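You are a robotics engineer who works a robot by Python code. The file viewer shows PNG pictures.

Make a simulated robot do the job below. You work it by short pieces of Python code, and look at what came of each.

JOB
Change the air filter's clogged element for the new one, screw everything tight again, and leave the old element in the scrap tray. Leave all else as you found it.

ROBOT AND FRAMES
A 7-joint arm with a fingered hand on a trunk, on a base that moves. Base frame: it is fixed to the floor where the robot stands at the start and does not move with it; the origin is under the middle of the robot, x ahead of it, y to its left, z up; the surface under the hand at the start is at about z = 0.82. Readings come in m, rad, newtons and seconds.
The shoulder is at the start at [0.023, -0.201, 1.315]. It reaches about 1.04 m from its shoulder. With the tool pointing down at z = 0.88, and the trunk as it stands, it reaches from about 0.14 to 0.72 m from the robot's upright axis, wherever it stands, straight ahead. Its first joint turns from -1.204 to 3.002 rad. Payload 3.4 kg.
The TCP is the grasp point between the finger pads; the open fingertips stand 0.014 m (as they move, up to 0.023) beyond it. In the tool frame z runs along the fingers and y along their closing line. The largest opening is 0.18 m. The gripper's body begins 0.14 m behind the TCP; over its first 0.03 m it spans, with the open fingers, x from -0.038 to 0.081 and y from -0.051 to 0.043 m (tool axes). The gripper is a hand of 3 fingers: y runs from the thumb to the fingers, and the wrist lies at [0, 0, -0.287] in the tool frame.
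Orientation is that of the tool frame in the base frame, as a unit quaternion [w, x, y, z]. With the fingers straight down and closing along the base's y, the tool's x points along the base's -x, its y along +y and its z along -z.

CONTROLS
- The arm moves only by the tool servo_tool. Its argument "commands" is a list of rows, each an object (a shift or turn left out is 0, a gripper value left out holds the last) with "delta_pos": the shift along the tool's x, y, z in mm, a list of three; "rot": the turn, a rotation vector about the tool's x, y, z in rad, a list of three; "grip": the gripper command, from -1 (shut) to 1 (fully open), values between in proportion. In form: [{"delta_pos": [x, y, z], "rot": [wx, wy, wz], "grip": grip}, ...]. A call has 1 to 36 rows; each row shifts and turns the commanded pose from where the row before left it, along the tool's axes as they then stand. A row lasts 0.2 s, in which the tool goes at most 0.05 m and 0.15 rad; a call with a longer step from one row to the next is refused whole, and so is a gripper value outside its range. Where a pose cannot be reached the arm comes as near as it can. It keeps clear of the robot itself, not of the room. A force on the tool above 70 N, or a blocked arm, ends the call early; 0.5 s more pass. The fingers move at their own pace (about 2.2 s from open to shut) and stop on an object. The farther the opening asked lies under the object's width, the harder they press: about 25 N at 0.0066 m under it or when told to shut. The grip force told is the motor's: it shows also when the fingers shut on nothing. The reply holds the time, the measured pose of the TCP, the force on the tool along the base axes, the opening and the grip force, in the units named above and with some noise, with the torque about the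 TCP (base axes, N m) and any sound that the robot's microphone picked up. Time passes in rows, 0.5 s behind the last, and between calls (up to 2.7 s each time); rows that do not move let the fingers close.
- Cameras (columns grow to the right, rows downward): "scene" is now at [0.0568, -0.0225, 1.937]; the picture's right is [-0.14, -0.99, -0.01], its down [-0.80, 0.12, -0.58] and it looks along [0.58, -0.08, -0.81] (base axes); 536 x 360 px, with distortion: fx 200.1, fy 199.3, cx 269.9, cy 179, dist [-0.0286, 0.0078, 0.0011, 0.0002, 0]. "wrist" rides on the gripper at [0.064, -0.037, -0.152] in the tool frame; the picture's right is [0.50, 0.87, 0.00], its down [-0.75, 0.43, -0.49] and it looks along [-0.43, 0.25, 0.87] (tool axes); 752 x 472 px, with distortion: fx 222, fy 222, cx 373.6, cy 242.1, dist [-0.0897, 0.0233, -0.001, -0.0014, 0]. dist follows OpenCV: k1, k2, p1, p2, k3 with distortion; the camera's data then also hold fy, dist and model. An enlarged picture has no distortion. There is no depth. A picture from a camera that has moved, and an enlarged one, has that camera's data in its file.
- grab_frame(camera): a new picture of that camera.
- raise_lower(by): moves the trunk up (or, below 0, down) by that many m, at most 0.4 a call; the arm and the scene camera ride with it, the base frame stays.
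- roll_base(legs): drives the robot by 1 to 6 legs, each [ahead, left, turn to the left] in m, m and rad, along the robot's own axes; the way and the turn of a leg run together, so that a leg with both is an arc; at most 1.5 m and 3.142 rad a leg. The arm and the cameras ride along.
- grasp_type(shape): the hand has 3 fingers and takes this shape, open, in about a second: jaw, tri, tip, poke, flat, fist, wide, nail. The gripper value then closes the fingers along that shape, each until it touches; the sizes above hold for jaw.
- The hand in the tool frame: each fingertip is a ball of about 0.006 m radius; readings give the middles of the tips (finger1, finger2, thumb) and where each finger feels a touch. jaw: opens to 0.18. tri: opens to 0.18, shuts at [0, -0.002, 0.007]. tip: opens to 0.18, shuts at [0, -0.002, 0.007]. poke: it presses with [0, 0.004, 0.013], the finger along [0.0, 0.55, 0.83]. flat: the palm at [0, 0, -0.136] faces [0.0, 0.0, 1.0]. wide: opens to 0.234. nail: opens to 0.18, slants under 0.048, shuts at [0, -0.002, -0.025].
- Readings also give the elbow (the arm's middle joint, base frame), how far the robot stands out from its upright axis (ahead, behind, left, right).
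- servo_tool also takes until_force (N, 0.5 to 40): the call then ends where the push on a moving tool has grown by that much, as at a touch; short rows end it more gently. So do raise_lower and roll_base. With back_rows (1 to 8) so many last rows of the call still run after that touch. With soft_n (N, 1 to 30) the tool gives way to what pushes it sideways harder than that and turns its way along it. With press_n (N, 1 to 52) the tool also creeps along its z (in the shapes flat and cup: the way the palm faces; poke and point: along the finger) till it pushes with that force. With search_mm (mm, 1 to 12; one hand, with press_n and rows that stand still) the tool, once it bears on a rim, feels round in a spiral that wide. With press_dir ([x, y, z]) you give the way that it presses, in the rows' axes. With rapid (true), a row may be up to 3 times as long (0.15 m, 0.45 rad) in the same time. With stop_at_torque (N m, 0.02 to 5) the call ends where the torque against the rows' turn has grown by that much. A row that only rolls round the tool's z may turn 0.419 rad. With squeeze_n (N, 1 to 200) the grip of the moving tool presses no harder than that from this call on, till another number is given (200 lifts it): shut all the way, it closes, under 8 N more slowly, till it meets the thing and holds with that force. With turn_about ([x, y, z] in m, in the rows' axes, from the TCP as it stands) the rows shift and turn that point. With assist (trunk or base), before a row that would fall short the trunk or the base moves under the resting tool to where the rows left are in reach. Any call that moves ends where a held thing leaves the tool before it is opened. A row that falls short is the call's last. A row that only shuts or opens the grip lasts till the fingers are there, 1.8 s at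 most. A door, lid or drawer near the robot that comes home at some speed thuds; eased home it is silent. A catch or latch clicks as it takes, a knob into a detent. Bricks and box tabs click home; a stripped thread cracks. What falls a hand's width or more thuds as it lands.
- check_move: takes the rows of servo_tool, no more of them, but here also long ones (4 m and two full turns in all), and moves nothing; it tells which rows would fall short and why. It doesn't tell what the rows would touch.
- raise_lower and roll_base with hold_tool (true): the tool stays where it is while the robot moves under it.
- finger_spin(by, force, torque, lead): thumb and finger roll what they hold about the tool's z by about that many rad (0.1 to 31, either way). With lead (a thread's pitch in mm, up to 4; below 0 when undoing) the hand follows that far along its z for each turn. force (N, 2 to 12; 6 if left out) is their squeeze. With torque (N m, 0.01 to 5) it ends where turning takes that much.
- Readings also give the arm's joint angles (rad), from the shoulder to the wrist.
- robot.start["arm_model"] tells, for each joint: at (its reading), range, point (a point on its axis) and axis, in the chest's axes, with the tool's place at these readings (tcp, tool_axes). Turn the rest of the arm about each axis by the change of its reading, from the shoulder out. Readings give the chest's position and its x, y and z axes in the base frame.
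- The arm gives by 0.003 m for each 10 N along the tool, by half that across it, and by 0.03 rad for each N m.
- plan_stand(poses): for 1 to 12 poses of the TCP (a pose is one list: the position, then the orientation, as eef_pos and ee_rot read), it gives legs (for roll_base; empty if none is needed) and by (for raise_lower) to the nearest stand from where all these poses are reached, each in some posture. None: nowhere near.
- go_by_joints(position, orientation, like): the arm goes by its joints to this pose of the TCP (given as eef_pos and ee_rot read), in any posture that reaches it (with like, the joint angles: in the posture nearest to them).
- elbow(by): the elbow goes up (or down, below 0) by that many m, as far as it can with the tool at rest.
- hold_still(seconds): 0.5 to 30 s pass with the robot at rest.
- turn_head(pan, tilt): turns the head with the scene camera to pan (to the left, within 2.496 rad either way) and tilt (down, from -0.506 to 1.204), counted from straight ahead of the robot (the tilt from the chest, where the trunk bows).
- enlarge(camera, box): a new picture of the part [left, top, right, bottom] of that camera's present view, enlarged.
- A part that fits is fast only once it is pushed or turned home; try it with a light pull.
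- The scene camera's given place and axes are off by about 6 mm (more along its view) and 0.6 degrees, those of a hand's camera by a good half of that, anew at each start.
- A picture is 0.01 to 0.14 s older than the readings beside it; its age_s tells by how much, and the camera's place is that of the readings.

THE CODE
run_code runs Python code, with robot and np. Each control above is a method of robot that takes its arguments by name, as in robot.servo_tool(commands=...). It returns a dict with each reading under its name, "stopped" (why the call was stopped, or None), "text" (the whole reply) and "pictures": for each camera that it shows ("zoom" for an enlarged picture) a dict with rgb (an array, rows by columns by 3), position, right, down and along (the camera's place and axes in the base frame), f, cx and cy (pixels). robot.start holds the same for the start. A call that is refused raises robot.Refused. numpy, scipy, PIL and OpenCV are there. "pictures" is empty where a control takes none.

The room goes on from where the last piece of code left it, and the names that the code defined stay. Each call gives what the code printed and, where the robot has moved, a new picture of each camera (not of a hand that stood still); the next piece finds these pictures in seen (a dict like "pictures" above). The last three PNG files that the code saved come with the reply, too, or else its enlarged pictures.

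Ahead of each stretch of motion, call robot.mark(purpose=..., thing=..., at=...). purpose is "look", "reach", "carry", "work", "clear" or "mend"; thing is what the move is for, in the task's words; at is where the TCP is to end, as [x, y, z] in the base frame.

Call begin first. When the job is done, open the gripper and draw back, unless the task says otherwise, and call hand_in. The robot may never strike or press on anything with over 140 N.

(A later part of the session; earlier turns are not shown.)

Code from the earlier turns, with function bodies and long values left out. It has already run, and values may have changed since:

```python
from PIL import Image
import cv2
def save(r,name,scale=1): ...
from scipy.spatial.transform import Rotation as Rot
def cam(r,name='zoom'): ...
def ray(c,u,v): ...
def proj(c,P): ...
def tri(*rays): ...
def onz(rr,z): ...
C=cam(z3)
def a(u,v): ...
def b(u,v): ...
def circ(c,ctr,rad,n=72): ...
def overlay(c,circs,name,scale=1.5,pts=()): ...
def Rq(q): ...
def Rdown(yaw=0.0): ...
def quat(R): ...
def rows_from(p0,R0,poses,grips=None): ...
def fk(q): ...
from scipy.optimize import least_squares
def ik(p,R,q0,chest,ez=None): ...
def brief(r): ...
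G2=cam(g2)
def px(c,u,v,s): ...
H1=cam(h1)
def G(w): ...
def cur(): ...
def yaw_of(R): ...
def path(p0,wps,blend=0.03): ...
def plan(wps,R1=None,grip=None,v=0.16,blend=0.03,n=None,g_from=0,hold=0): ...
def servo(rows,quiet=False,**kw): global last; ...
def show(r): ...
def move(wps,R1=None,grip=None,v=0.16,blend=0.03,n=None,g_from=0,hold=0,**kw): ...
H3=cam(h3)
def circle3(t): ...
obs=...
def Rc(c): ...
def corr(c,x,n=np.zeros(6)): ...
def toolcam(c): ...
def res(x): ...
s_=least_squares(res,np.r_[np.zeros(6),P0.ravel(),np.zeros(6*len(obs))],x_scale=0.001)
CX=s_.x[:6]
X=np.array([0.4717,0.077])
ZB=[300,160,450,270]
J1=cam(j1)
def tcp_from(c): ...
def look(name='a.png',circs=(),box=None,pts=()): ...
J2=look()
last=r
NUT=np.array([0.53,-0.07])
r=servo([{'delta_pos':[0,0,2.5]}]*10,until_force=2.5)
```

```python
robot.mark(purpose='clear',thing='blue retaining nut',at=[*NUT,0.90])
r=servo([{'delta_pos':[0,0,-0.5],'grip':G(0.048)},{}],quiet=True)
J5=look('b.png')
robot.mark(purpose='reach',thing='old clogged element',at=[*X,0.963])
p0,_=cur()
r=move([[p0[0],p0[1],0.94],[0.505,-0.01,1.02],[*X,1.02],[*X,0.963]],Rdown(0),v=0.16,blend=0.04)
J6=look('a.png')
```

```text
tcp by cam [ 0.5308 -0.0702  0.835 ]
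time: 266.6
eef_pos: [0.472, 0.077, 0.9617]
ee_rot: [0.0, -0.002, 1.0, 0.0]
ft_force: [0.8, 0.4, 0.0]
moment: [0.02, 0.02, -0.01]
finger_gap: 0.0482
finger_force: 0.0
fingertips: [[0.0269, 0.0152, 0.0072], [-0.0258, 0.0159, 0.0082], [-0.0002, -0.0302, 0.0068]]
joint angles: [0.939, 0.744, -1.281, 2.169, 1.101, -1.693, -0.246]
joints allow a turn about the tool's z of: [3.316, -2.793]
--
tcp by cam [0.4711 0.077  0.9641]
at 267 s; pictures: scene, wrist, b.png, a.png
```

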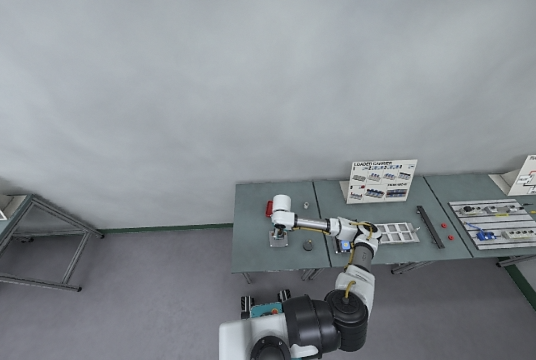

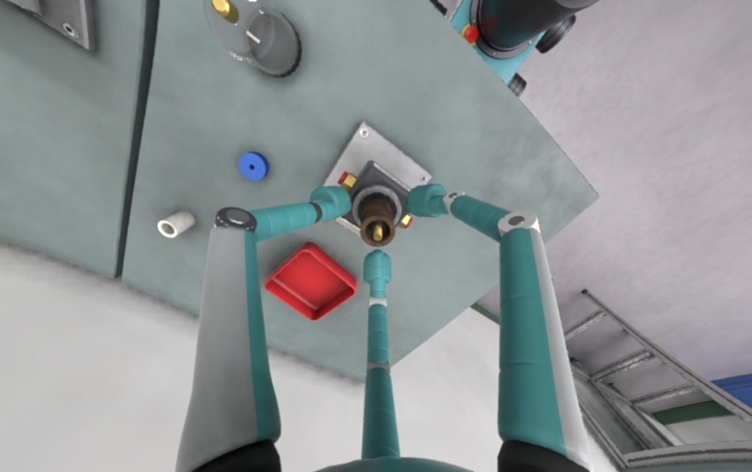

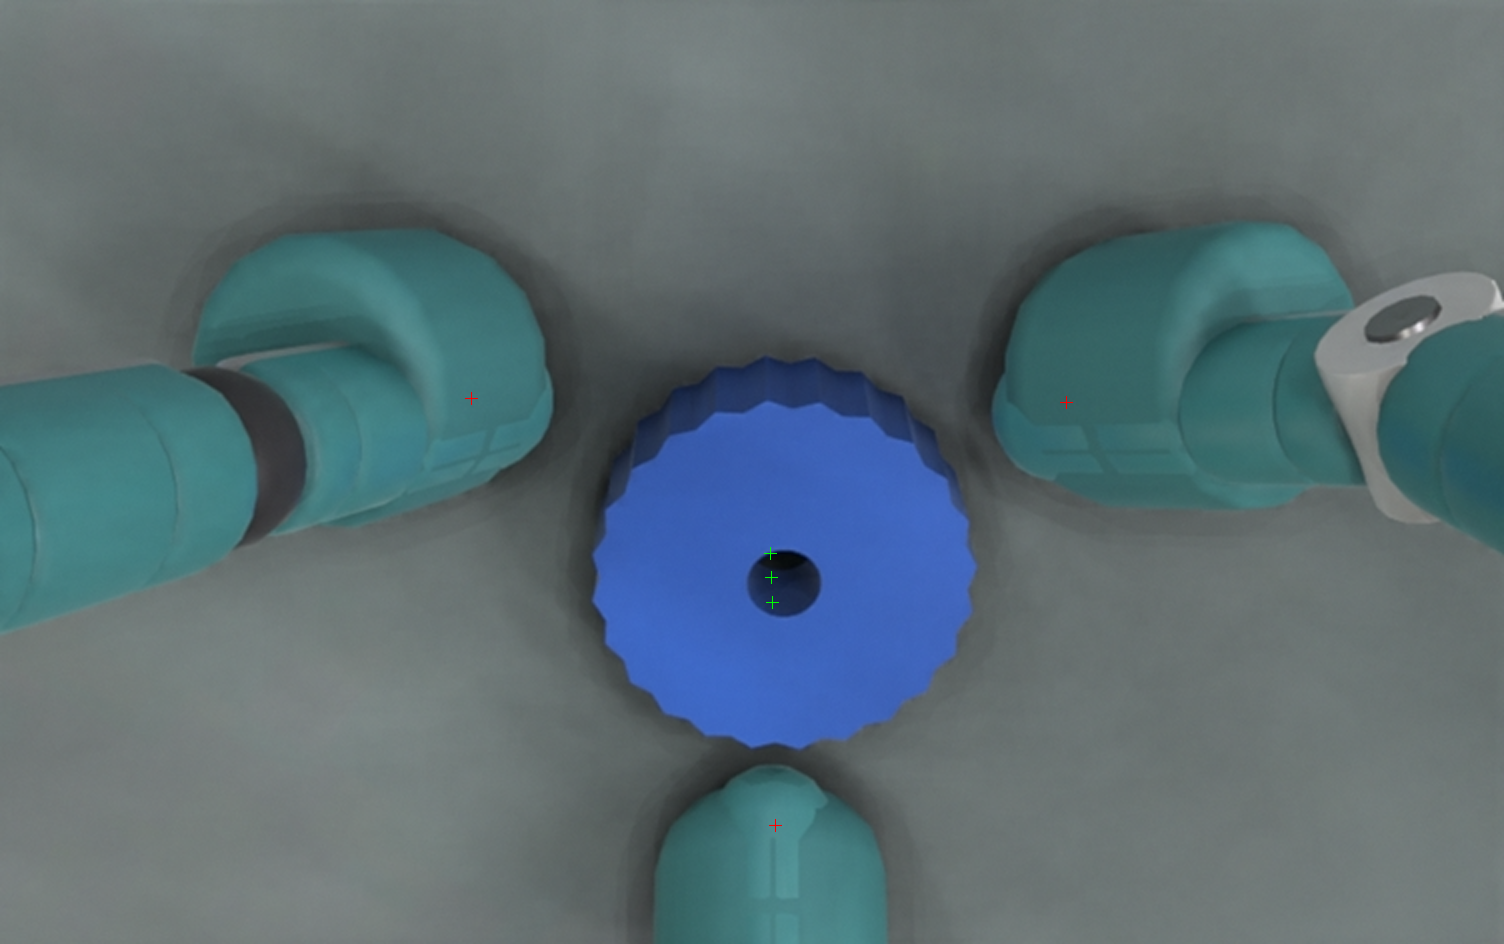

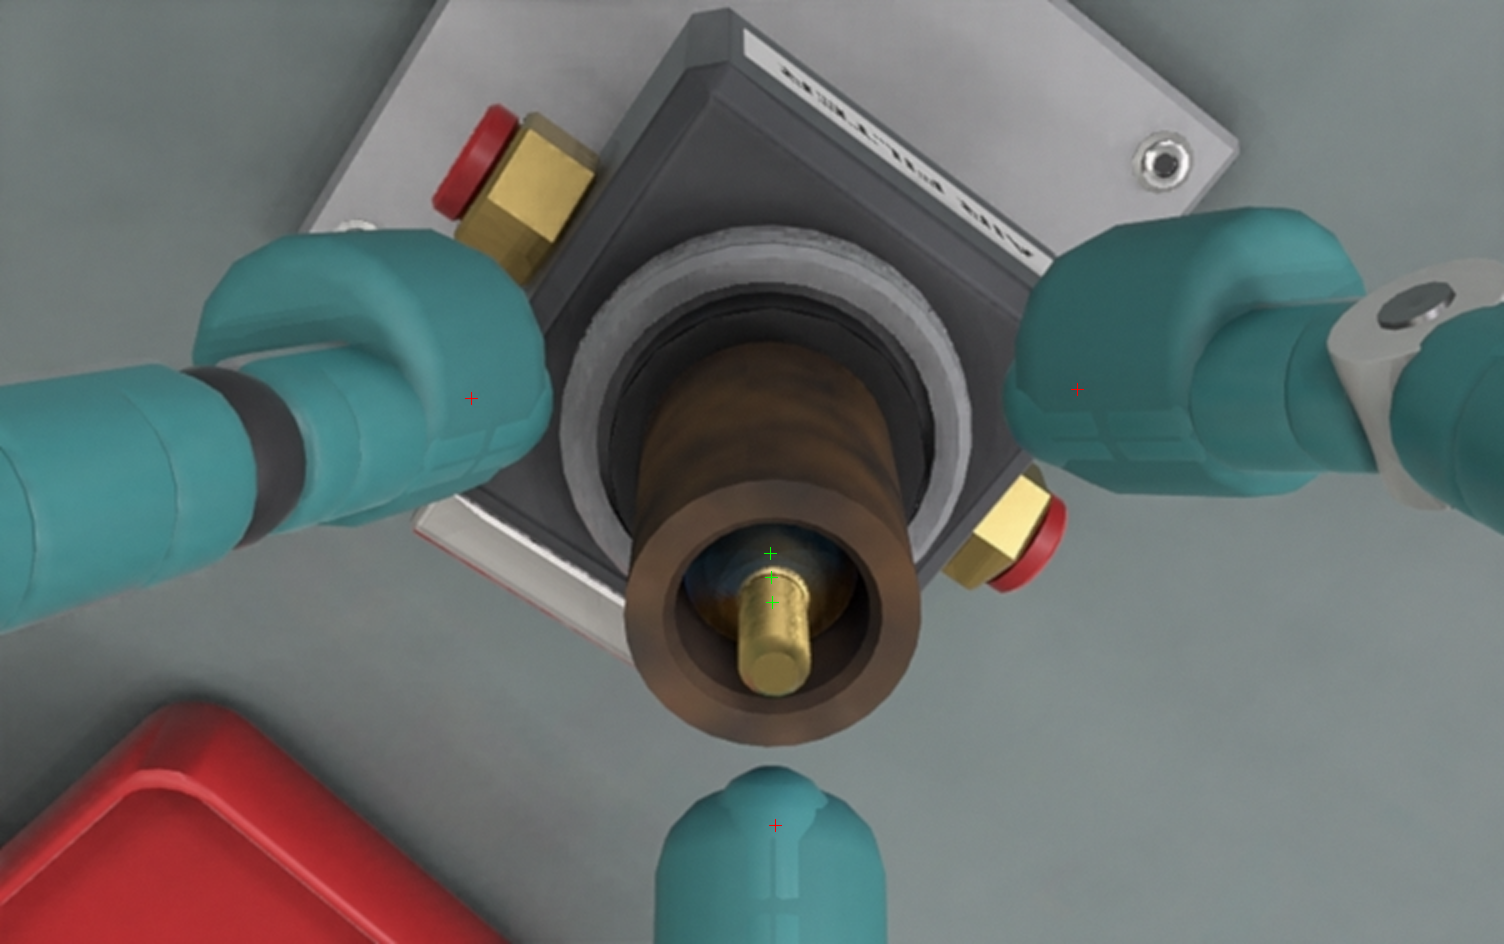

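```python
cG2=corr(G2,CX);cH1=corr(H1,CX);cH3=corr(H3,CX)
cs_=[]
for a_,b_ in [((1160,420),(322,383)),((836,648),(3,670)),((1410,657),(662,700)),((1088,851),(340,942))]:
    P,e=tri(px(cG2,*a_,2),px(cH1,*b_,2));print(P,e);cs_.append(P)
TRAY=np.mean(cs_,0);print('tray',TRAY)
k1=cam(robot.enlarge(camera='wrist', box=[140,195,220,255]));Image.fromarray(k1['rgb']).save('b.png')
robot.mark(purpose='reach',thing='old clogged element',at=[*X,0.963])
r=servo([{'grip':-1},{}],squeeze_n=10)
J7=look('a.png')
```

```text
[0.6004 0.0378 0.8416] [0.0003, 0.0003]
[0.6964 0.0072 0.845 ] [0.0005, 0.0005]
[0.6302 0.1351 0.8437] [0.0014, 0.0014]
[0.7264 0.103  0.8456] [0.0009, 0.0009]
tray [0.6633 0.0708 0.844 ]
time: 268.5
eef_pos: [0.4713, 0.0758, 0.9625]
ee_rot: [0.0, -0.002, 1.0, 0.0]
ft_force: [-0.6, -0.9, -0.1]
mean force: [-0.05, -0.46, 0.16]
moment: [-0.01, -0.01, 0.02]
finger_gap: 0.0211
finger_force: 7.5
fingertips: [[0.0138, 0.0094, 0.0073], [-0.0165, 0.0098, 0.0069], [0.0, -0.0146, 0.007]]
touch: [[0.0111, 0.0065, 0.0077], [-0.012, 0.0071, 0.0068], [0.0, -0.0111, 0.0069]]
joint angles: [0.939, 0.745, -1.281, 2.169, 1.101, -1.693, -0.246]
joints allow a turn about the tool's z of: [3.316, -2.793]
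--
tcp by cam [0.4704 0.0762 0.962 ]
at 268 s; pictures: scene, wrist, b.png, a.png
```

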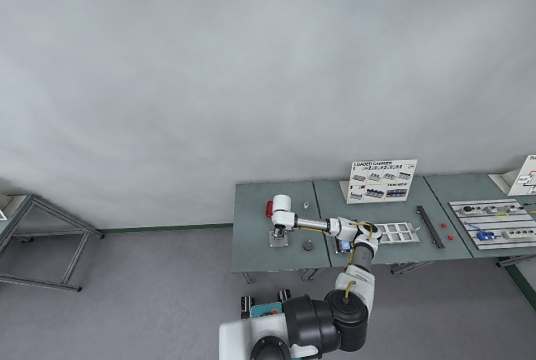

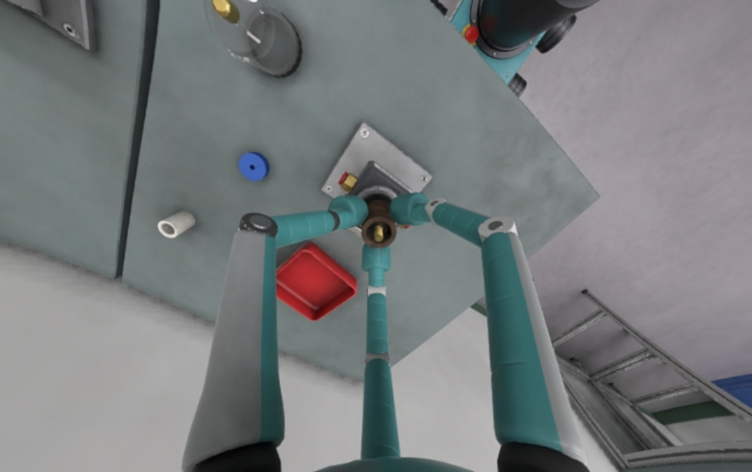

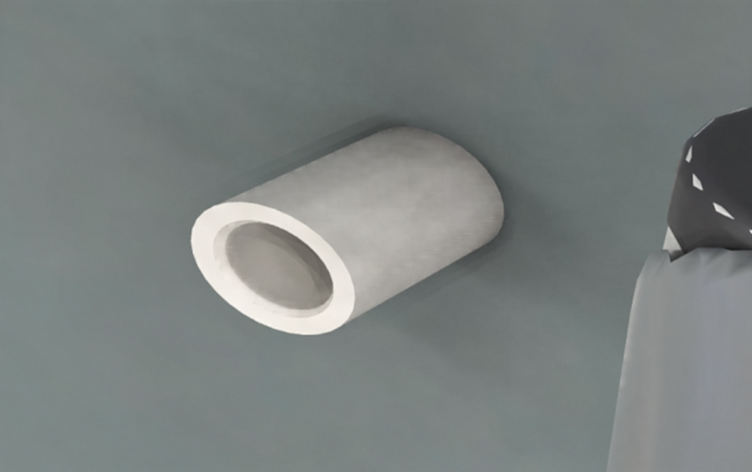

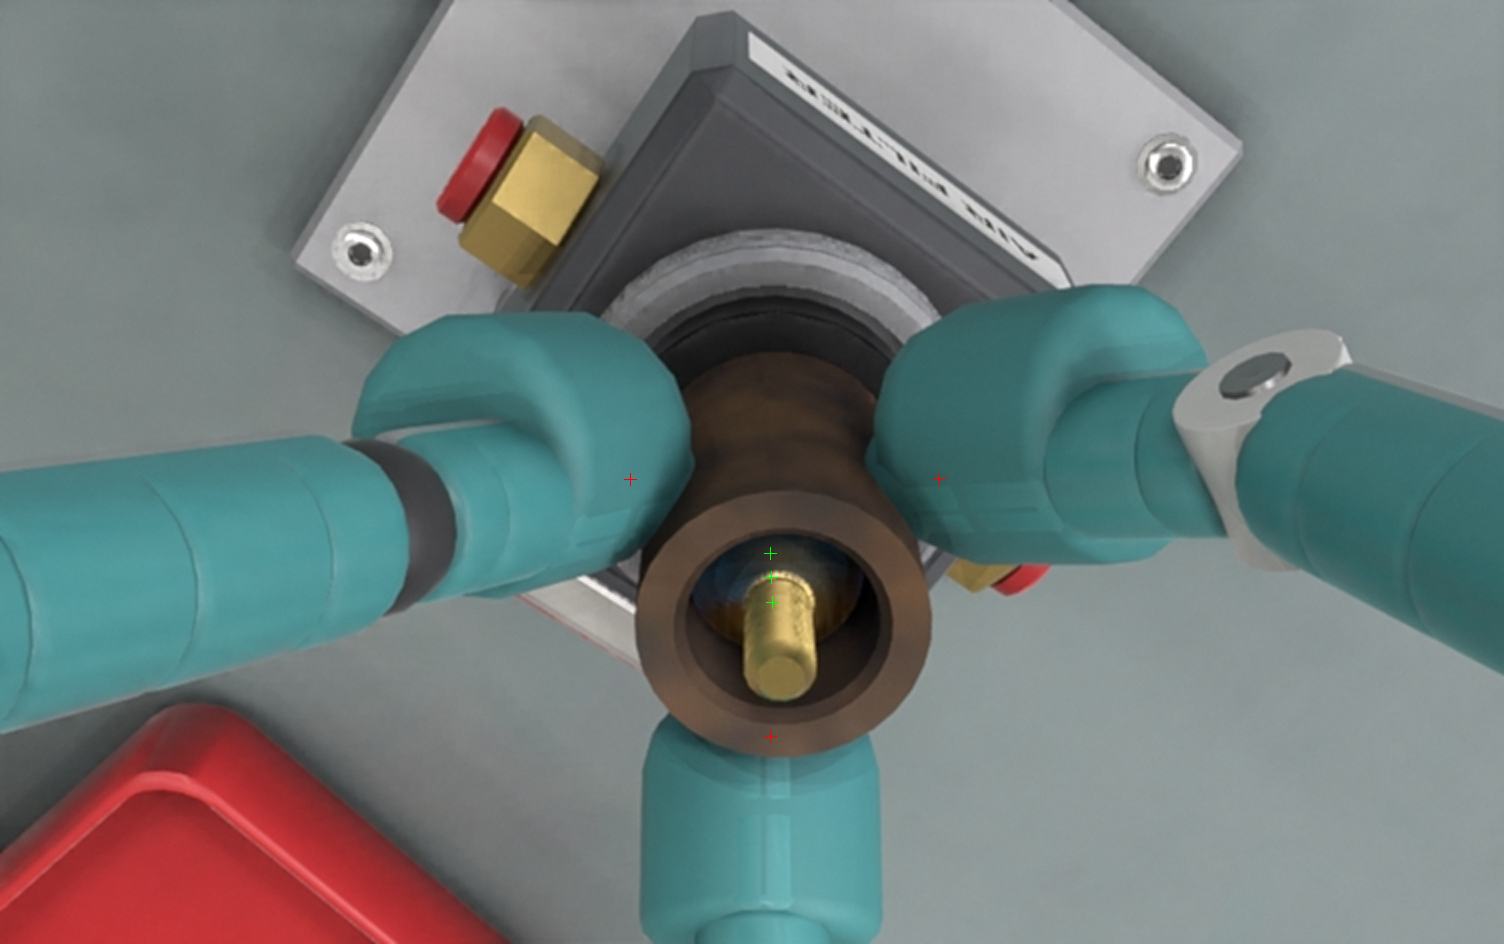

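```python
TR=np.array([0.660,0.071])
robot.mark(purpose='carry',thing='old element to the scrap tray',at=[*TR,0.857])
print(robot.check_move(commands=plan([[*X,1.03],[0.64,0.071,1.0],[*TR,0.93],[*TR,0.85]],Rdown(0)))['text'])
p0,_=cur()
r=move([[p0[0],p0[1],1.028]],Rdown(0),v=0.07)
J8=look('a.png',box=[300,130,450,260])
```

```text
every row is in reach
fingertips at the last pose, as now bent (base frame): [[0.646, 0.079, 0.843], [0.676, 0.079, 0.843], [0.66, 0.055, 0.843]]
time: 270.5
eef_pos: [0.4712, 0.0766, 1.0284]
ee_rot: [0.001, 0.003, 1.0, 0.0]
ft_force: [-0.1, 0.2, 0.5]
moment: [0.0, -0.03, -0.04]
finger_gap: 0.0216
finger_force: 8.5
fingertips: [[0.0138, 0.0094, 0.0073], [-0.0159, 0.0111, 0.0075], [0.0001, -0.0141, 0.0053]]
touch: [[0.0108, 0.0079, 0.0067], [-0.0122, 0.0076, 0.0076], [0.0004, -0.0094, 0.0071]]
joint angles: [1.026, 0.747, -1.199, 2.234, 1.241, -1.794, -0.192]
joints allow a turn about the tool's z of: [3.316, -2.793]
--
tcp by cam [0.4707 0.0763 1.0264]
at 271 s; pictures: scene, wrist, a.png
```

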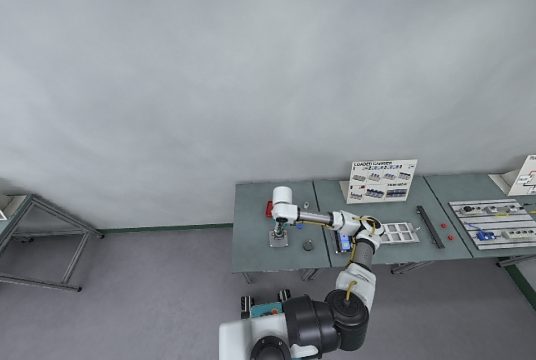

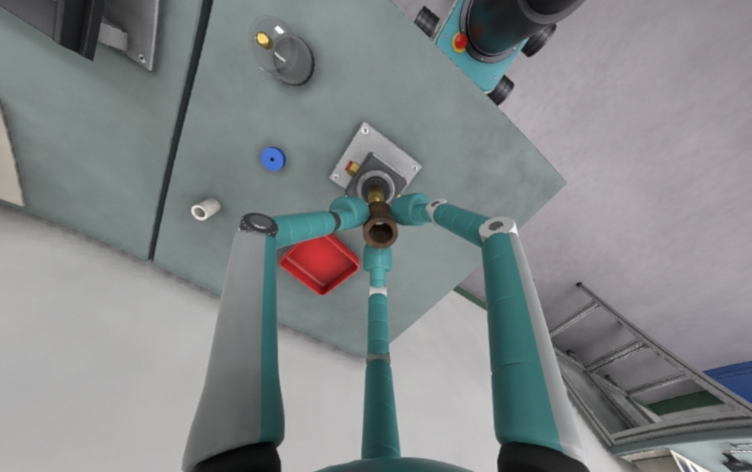

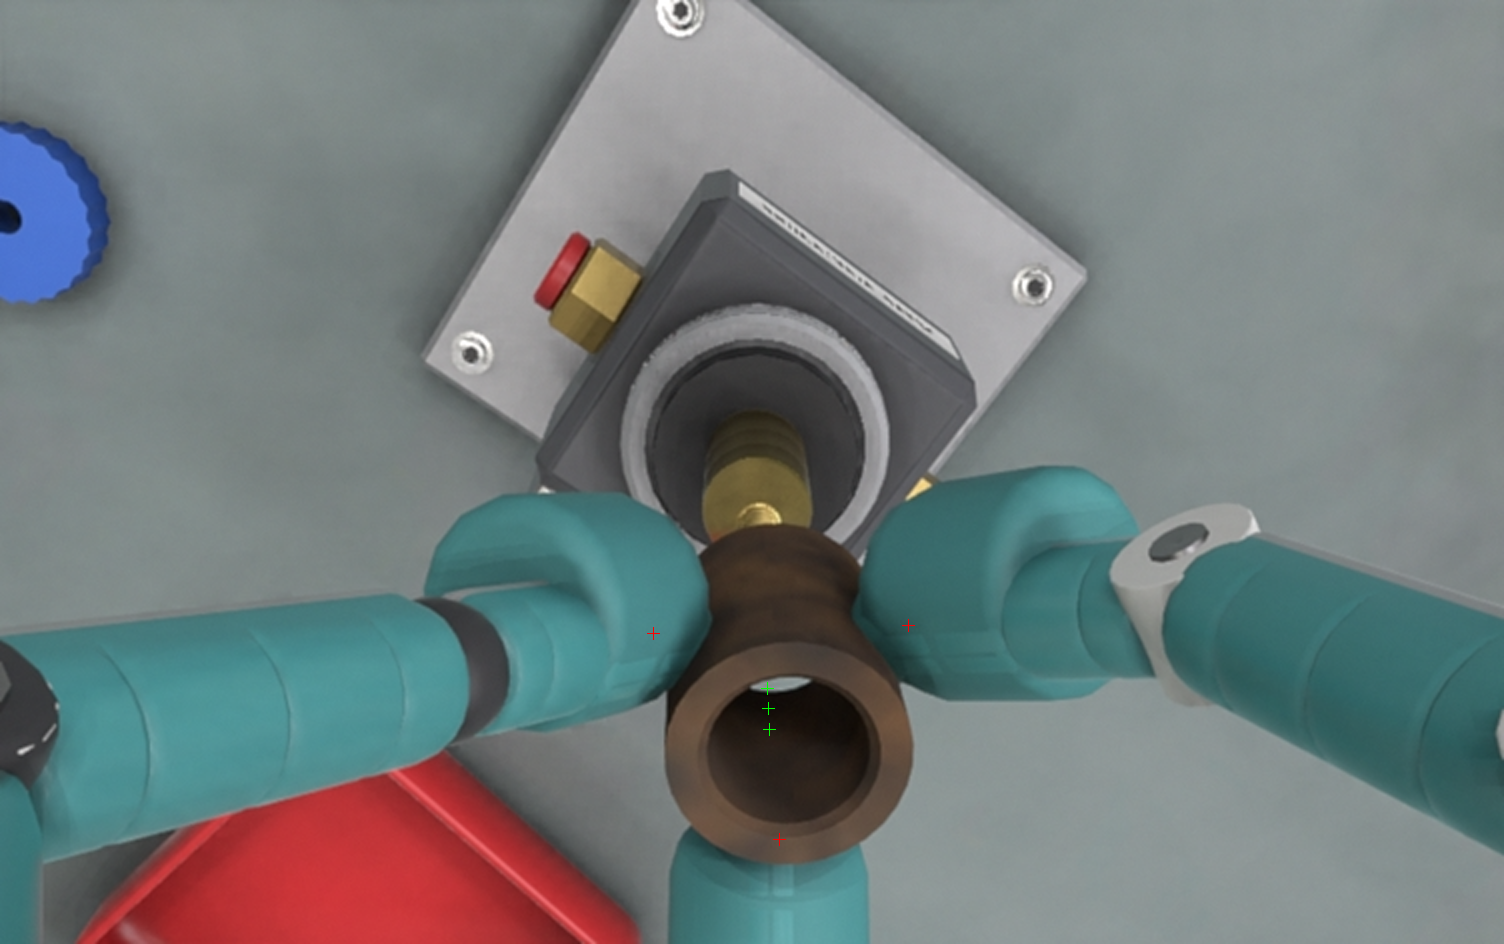

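```python
r=move([[0.56,0.074,1.03],[*TR,0.96],[*TR,0.868]],Rdown(0),v=0.16,blend=0.05)
r=servo([{'delta_pos':[0,0,2.5]}]*10,until_force=2.0)
J9=look('a.png',box=[270,130,490,290])
```

```text
time: 273.9
eef_pos: [0.6604, 0.0706, 0.8665]
ee_rot: [-0.001, -0.002, 1.0, 0.001]
ft_force: [0.2, -0.5, 0.6]
moment: [0.01, 0.0, 0.0]
finger_gap: 0.0215
finger_force: 9.6
fingertips: [[0.0144, 0.0103, 0.0079], [-0.0159, 0.0111, 0.0075], [0.0003, -0.013, 0.006]]
touch: [[0.0099, 0.0096, 0.007], [-0.0133, 0.0084, 0.007], [-0.0004, -0.0103, 0.0062]]
joint angles: [1.019, 0.415, -1.318, 1.309, 1.079, -1.454, -0.717]
joints allow a turn about the tool's z of: [4.538, -2.269]
--
time: 276.0
eef_pos: [0.6594, 0.0711, 0.8553]
ee_rot: [-0.001, -0.002, 1.0, 0.001]
ft_force: [0.3, -0.4, 0.0]
moment: [0.01, 0.0, 0.01]
finger_gap: 0.0212
finger_force: 10.3
fingertips: [[0.0144, 0.0103, 0.0079], [-0.0159, 0.0109, 0.0067], [0.0003, -0.013, 0.006]]
touch: [[0.0099, 0.0089, 0.0069], [-0.013, 0.0086, 0.0068], [0.0005, -0.0091, 0.0056]]
joint angles: [1.007, 0.401, -1.323, 1.276, 1.07, -1.431, -0.733]
joints allow a turn about the tool's z of: [4.538, -2.269]
stopped in row 8: the force on the tool changed by as much as was asked; the commanded pose now lies on the row's line, as far along as the tool got
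--
tcp by cam [0.66   0.0696 0.853 ]
at 276 s; pictures: scene, wrist, a.png
```

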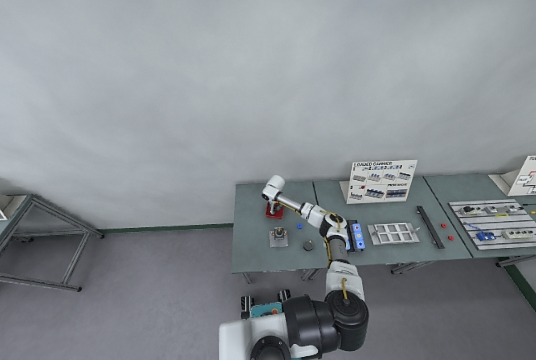

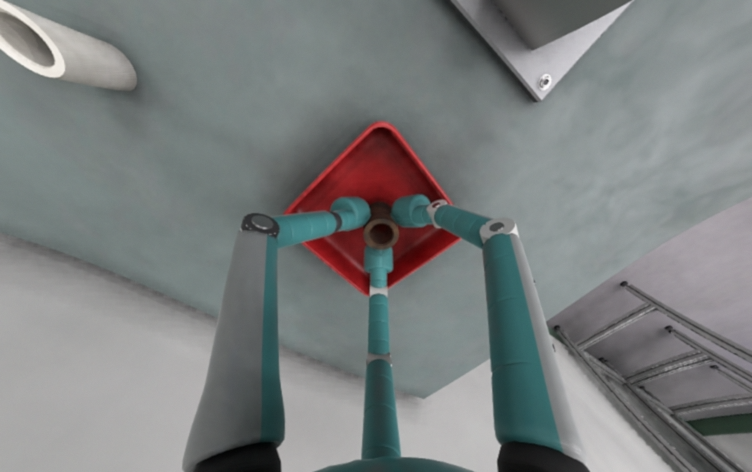

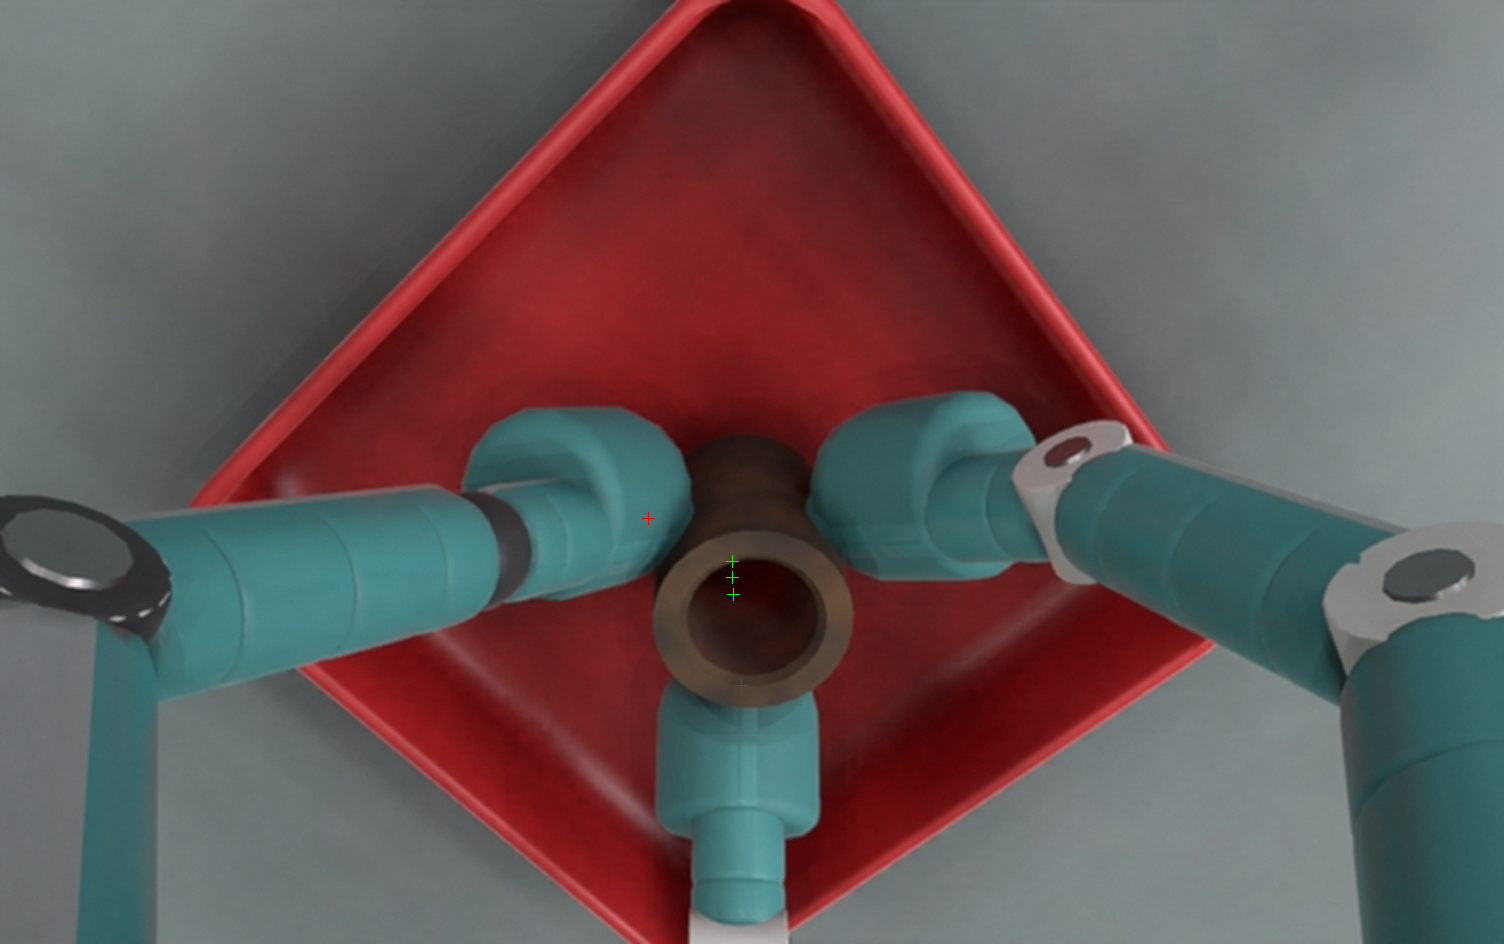

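```python
P,e=tri(px(cG2,338,311,2),px(corr(k1,CX),273,268,1),px(corr(C,CX),300,244,1));print(P,e)
EL=P[:2]
robot.mark(purpose='clear',thing='old element',at=[*TR,0.91])
r=servo([{'grip':G(0.036)},{}],quiet=True)
robot.mark(purpose='reach',thing='new filter element',at=[*EL,0.852])
p0,_=cur()
r=move([[p0[0],p0[1],0.915],[*EL,0.915],[*EL,0.852]],Rdown(0),grip=G(0.044),g_from=0.35,v=0.15,blend=0.03)
K1=look('a.png',circs=[([0,0,-0.006],0.0123,(255,0,0))])
```

```text
[ 0.6613 -0.1427  0.8532] [0.0012, 0.0015, 0.0003]
time: 281.2
eef_pos: [0.6617, -0.1434, 0.8534]
ee_rot: [-0.002, 0.001, 1.0, -0.003]
ft_force: [-0.4, 0.1, 0.2]
moment: [-0.01, 0.02, 0.02]
finger_gap: 0.0444
finger_force: 0.0
fingertips: [[0.025, 0.0142, 0.0063], [-0.0235, 0.0135, 0.0072], [0.0002, -0.0276, 0.007]]
joint angles: [0.977, 0.674, -1.232, 1.213, 1.152, -1.37, -1.063]
joints allow a turn about the tool's z of: [4.887, -1.92]
--
tcp by cam [ 0.661  -0.1442  0.8524]
at 281 s; pictures: scene, wrist, a.png
```

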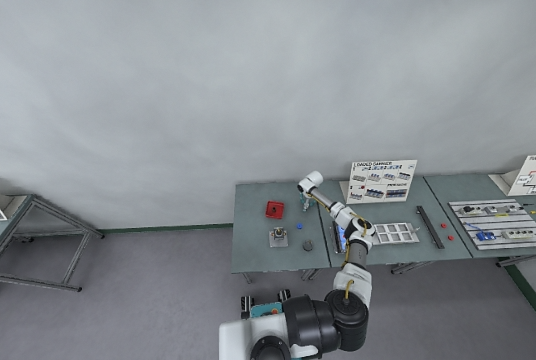

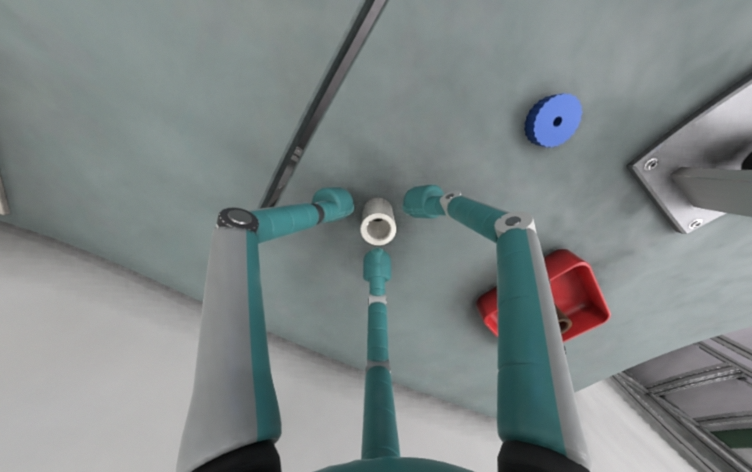

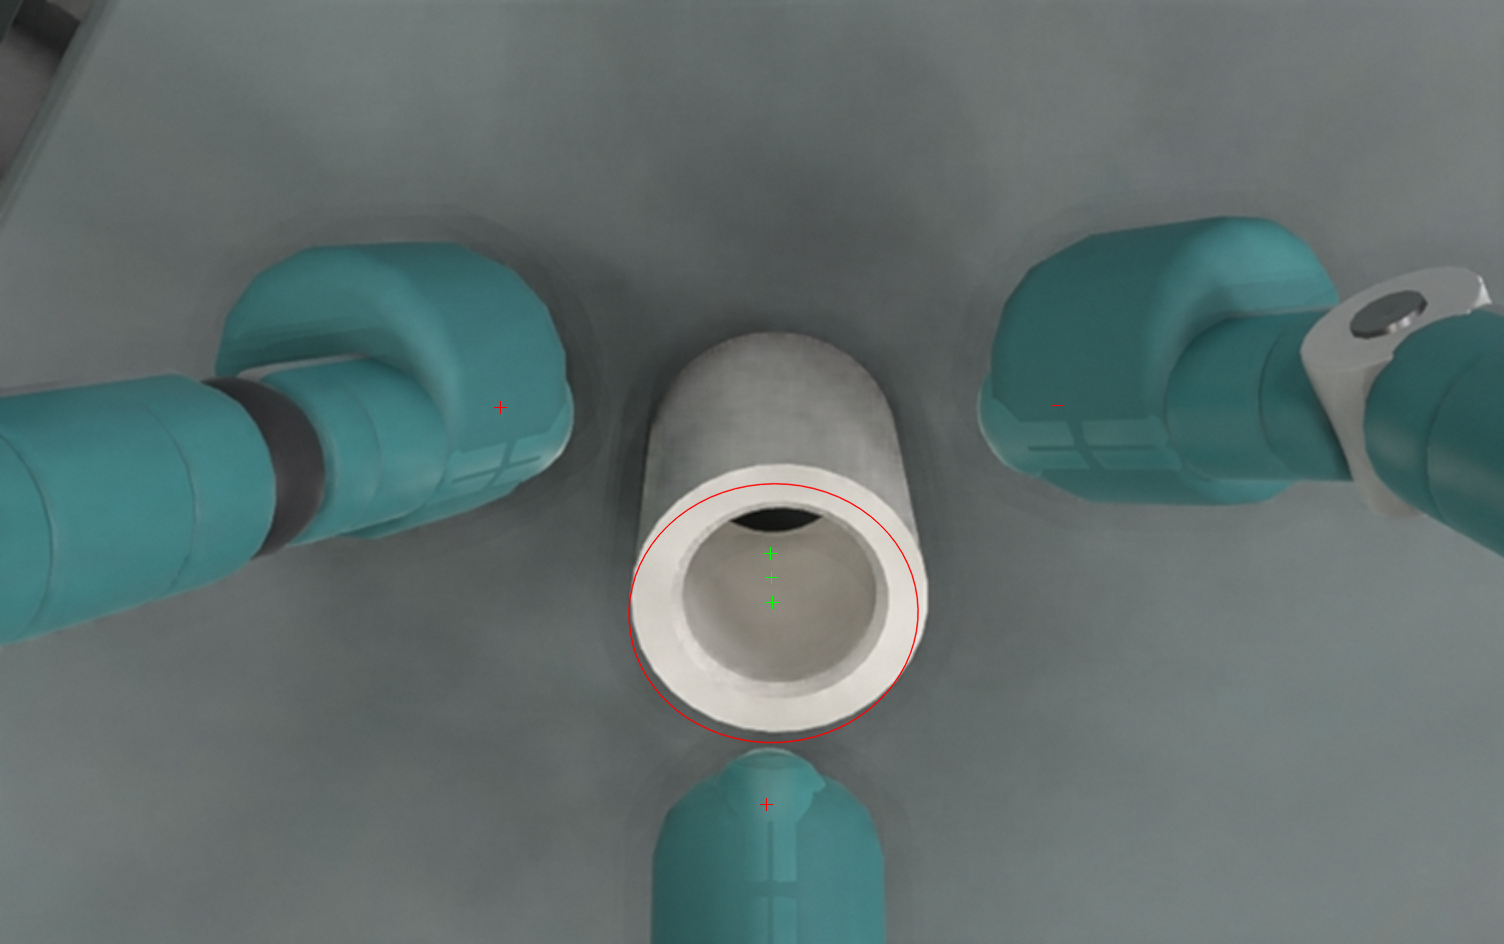

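```python
r=servo([{'grip':-1},{},{}],squeeze_n=10)
K2=look('a.png',circs=[([0,0,-0.006],0.0126,(255,0,0)),([0,0,0.032],0.0126,(255,0,0))])
```

```text
time: 282.9
eef_pos: [0.6617, -0.1437, 0.8534]
ee_rot: [-0.002, 0.002, 1.0, -0.003]
ft_force: [-0.4, 0.6, -0.3]
mean force: [0.29, -0.17, 0.13]
moment: [-0.01, -0.03, -0.01]
finger_gap: 0.0232
finger_force: 10.0
fingertips: [[0.0135, 0.0076, 0.0064], [-0.0151, 0.0075, 0.0067], [0.0003, -0.0166, 0.0071]]
touch: [[0.0102, 0.0061, 0.0082], [-0.0126, 0.0064, 0.007], [-0.0002, -0.013, 0.0072]]
joint angles: [0.977, 0.675, -1.232, 1.213, 1.152, -1.37, -1.063]
joints allow a turn about the tool's z of: [4.887, -1.92]
--
tcp by cam [ 0.6611 -0.1444  0.8524]
at 283 s; pictures: scene, wrist, a.png
```

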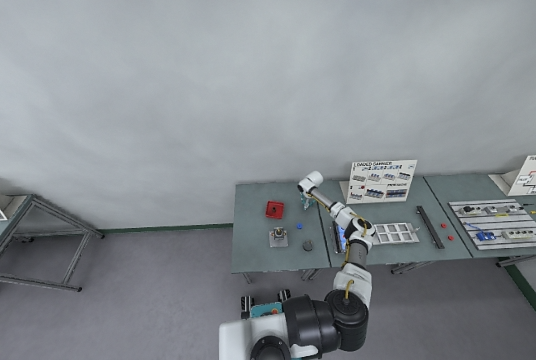

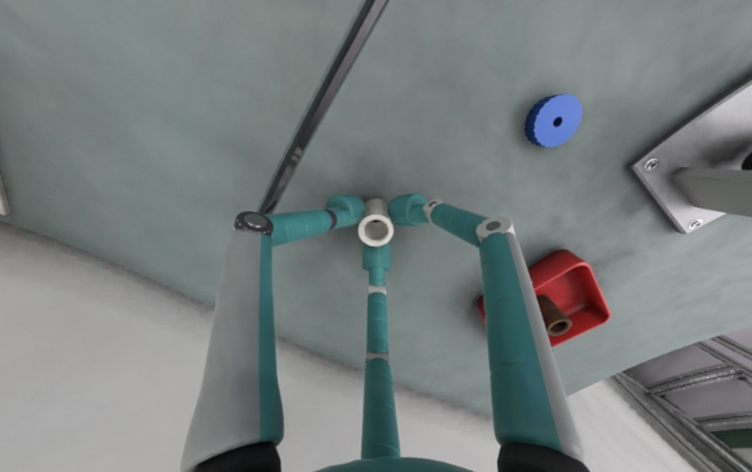

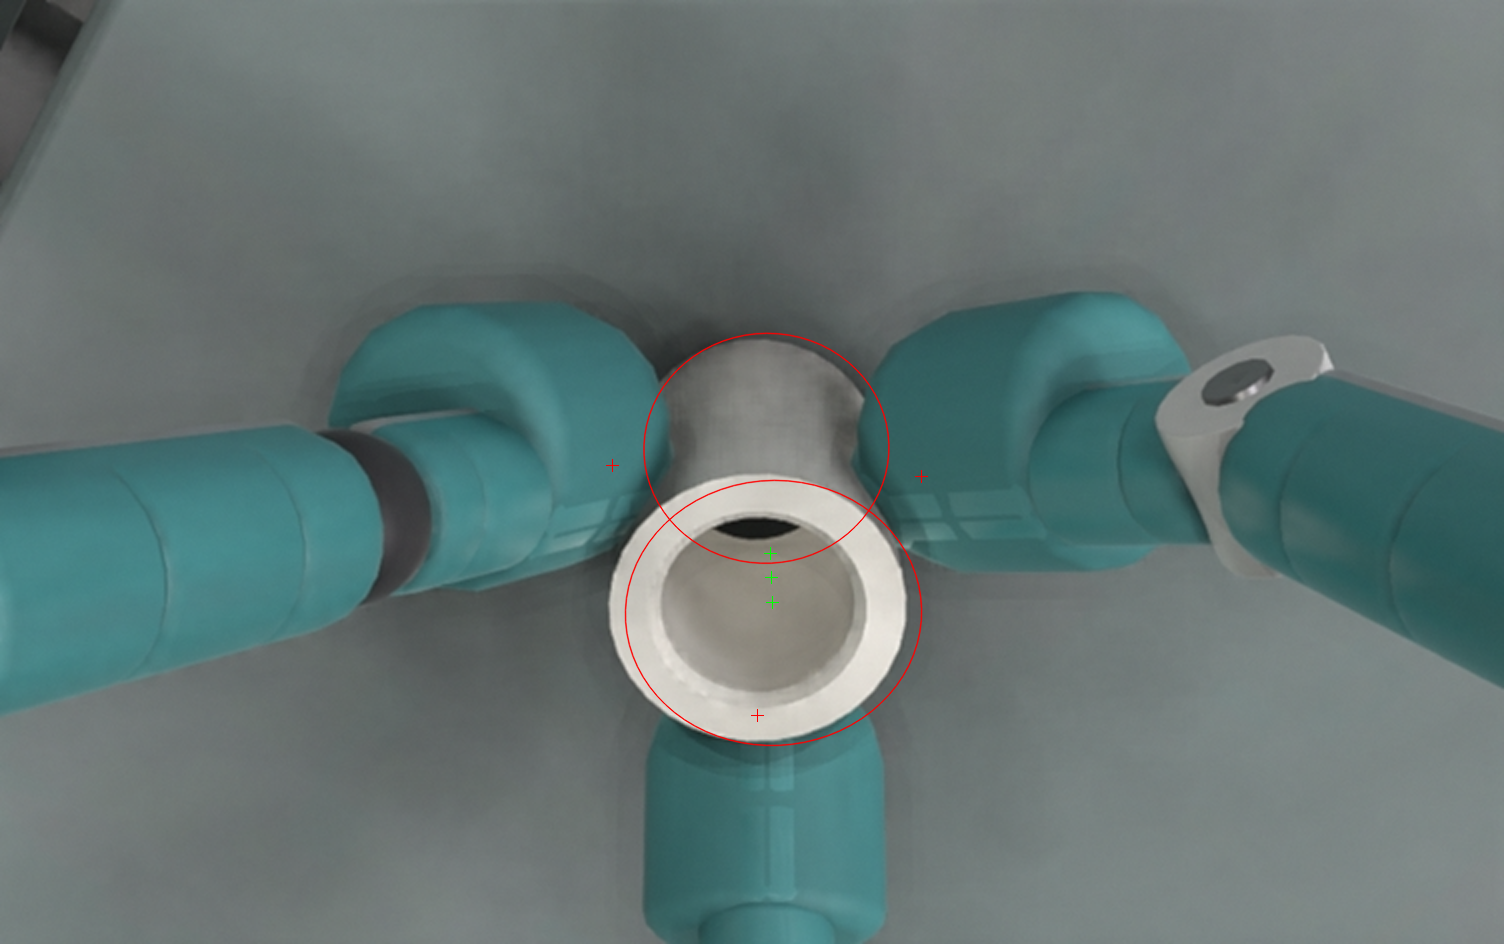

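```python
robot.mark(purpose='carry',thing='new filter element onto its seat',at=[*X,0.963])
p0,_=cur()
r=move([[p0[0],p0[1],0.93],[0.53,0.01,1.045],[*X,1.045],[*X,1.016]],Rdown(0),v=0.16,blend=0.04)
ZC=[300,130,450,260]
K3=look('a.png',box=ZC,circs=[([0,0,-0.006],0.0126,(255,0,0)),([0,0,0.032],0.0126,(255,0,0))])
```

```text
time: 287.3
eef_pos: [0.4705, 0.0772, 1.0158]
ee_rot: [0.0, -0.002, 1.0, 0.001]
ft_force: [0.6, -1.3, 0.4]
moment: [0.02, 0.0, 0.01]
finger_gap: 0.0237
finger_force: 9.8
fingertips: [[0.013, 0.0071, 0.0073], [-0.0151, 0.0075, 0.0067], [-0.0004, -0.0168, 0.0059]]
touch: [[0.0103, 0.0051, 0.0063], [-0.0111, 0.0057, 0.007], [0.0002, -0.0137, 0.0062]]
joint angles: [1.07, 0.766, -1.288, 2.225, 1.234, -1.724, -0.194]
joints allow a turn about the tool's z of: [3.316, -2.793]
--
tcp by cam [0.4705 0.0771 1.0145]
at 287 s; pictures: scene, wrist, a.png
```

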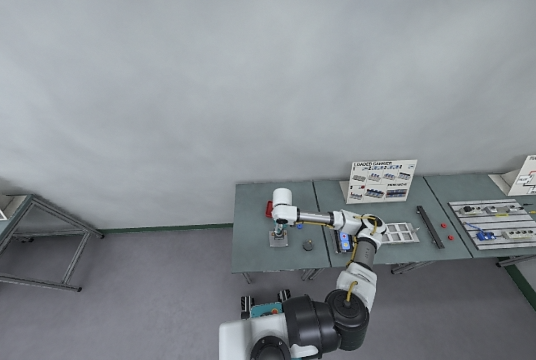

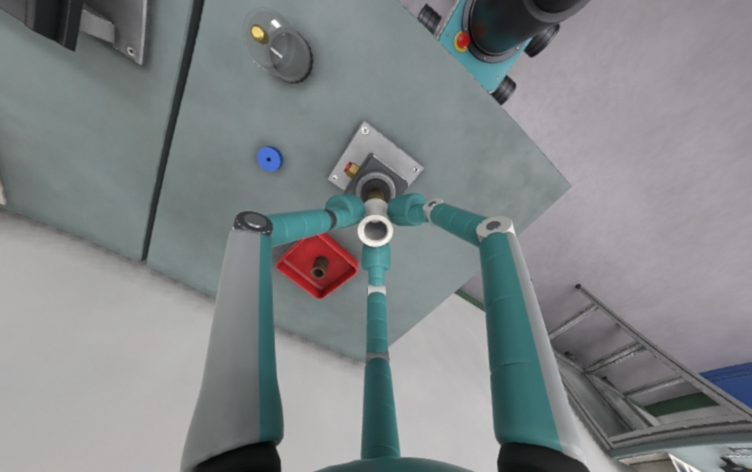

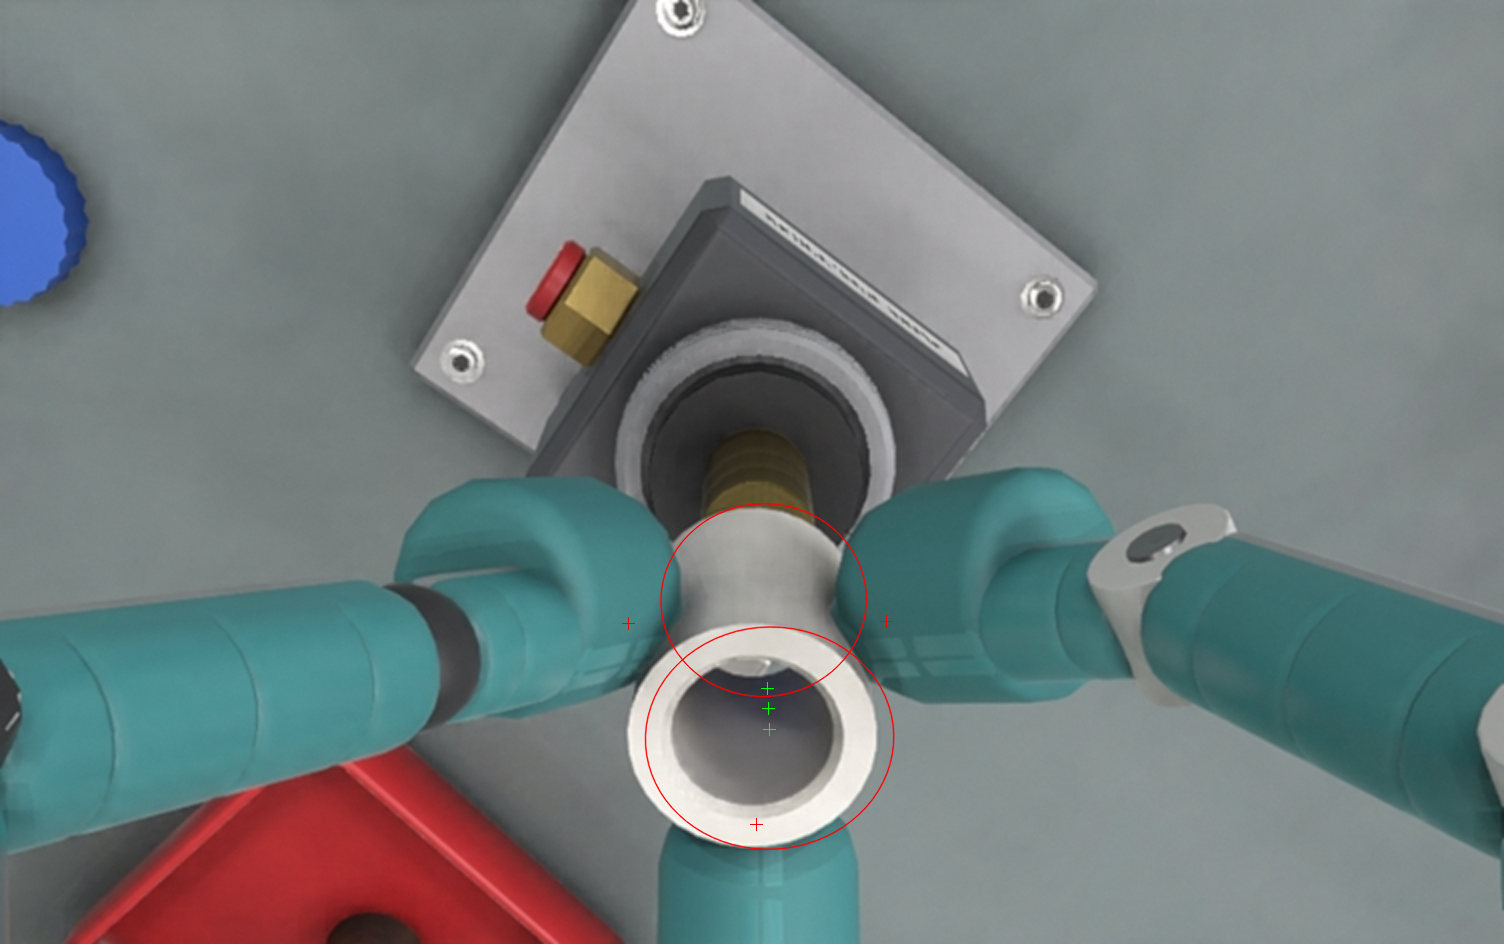

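```python
obs+= [(J1,2,dict(nut=(770,588),stud=(769,580),NL=(1141,133),lab=(739,4))),
(J2,2,dict(NL=(1149,136),FR=(381,204))),
(J6,2,dict(stud=(775,672),NL=(1164,163),lab=(744,29))),
(J7,2,dict(stud=(781,677),NL=(1169,166),FR=(360,253),lab=(749,32))),
(J8,2,dict(NR=(680,10),NL=(1035,287),FR=(470,354),lab=(739,181))),
(K3,2,dict(NR=(681,9),NL=(1044,298),FR=(461,362),lab=(741,189)))]
obs[3][2].update(stud=(762,559),lab=(741,133));obs[4][2].update(stud=(765,563),lab=(744,134));obs[6][2].update(stud=(768,528));obs[7][2].update(stud=(760,349))
names=['nut','brass','NL','NR','FR','FL','stud','lab']
P0=np.vstack([s_.x[6:24].reshape(6,3),[[.4717,.077,.975],[.44,.057,.91]]])
def res(x):
    P=x[6:30].reshape(8,3);N=x[30:].reshape(-1,6);e=[*(x[:3]/0.003),*(x[3:6]/0.005)]
    for (c,s,o),n in zip(obs,N):
        cc=corr(c,x,n);e+=[*(n[:3]/0.0007),*(n[3:]/0.0012)]
        for k,uv in o.items(): e+=list(((proj(cc,P[names.index(k)])+.5)*s-.5-uv)/1.2)
    tc=corr(toolcam(H3),x)
    e+=list(((proj(tc,[0.0378,0.022,0.007])+.5)*2-.5-(1068,350))/8)+list(((proj(tc,[0,-0.0435,0.0065])+.5)*2-.5-(460,345))/8)
    e+=list((P[0,:2]-P[1,:2])/0.0002)+list((P[0,:2]-P[6,:2])/0.0001)+list((P[2:6,2]-P[2:6,2].mean())/0.0002)
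    return e
s2=least_squares(res,np.r_[CX,P0.ravel(),np.zeros(6*len(obs))],x_scale=0.001)
CX=s2.x[:6];PW=dict(zip(names,s2.x[6:30].reshape(8,3)));print(CX,s2.cost);print(PW)
def localize(c,o,s=2):
    def f(n):
        cc=corr(c,CX,n);e=[*(n[:3]/0.0008),*(n[3:]/0.0012)]
        for k,uv in o.items(): e+=list(((proj(cc,PW[k])+.5)*s-.5-uv)/1.2)
        return e
    q=least_squares(f,np.zeros(6),x_scale=0.001)
    p,R=tcp_from(c)
    return p+q.x[:3]+np.cross(q.x[3:],p-c['position']),Rot.from_rotvec(q.x[3:])*R,corr(c,CX,q.x)
pT,RT,cK=localize(K3,obs[-1][2]);print(pT,quat(RT))
AXIS=PW['stud'][:2];print('axis',AXIS,'in tool',RT.inv().apply(np.array([*AXIS,0.957])-pT))
tc=corr(toolcam(K3),CX)
def fitcirc(tc,pts,z=None,rad=None,s=2,x0=(0,0,0.0)):
    def f(x):
        zz=x[2] if z is None else z; rr=x[3] if rad is None else rad
        return [(np.linalg.norm(onz(px(tc,u,v,s),zz)[:2]-x[:2])-rr)*1e4 for u,v in pts]+[1e-3*(x[2]-x0[2]),1e-3*(x[3]-0.012)]
    q=least_squares(f,[*x0,0.012],x_scale=0.001);return q.x,q.fun[:-2].round(1)
print('top',fitcirc(tc,[(628,733),(877,737),(755,624),(752,846)],z=-0.006))
crop=cv2.resize(K3['rgb'][220:440,280:480],None,fx=5,fy=5,interpolation=cv2.INTER_CUBIC)
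Image.fromarray(crop).save('b.png')
```

```text
[-0.0038  0.0003  0.0043  0.0038  0.0052 -0.0034] 26.135080217476737
{'nut': array([0.472 , 0.0771, 0.977 ]), 'brass': array([0.472 , 0.077 , 1.0125]), 'NL': array([0.4351, 0.1267, 0.8259]), 'NR': array([0.427 , 0.0349, 0.8258]), 'FR': array([0.5089, 0.0275, 0.8259]), 'FL': array([0.5171, 0.1191, 0.8259]), 'stud': array([0.472 , 0.0771, 0.975 ]), 'lab': array([0.4421, 0.0569, 0.8873])}
[0.471  0.0771 1.0148] [1.9442427487648502e-05, -0.0032834463071670975, 0.9999944523459358, -0.0005602496694360695]
axis [0.472  0.0771] in tool [-0.001   0.0001  0.0578]
top (array([-0.0006, -0.0018, -0.    ,  0.0126]), array([ 0.3,  0.3, -0.3, -0.3]))
at 287 s; pictures: b.png
```

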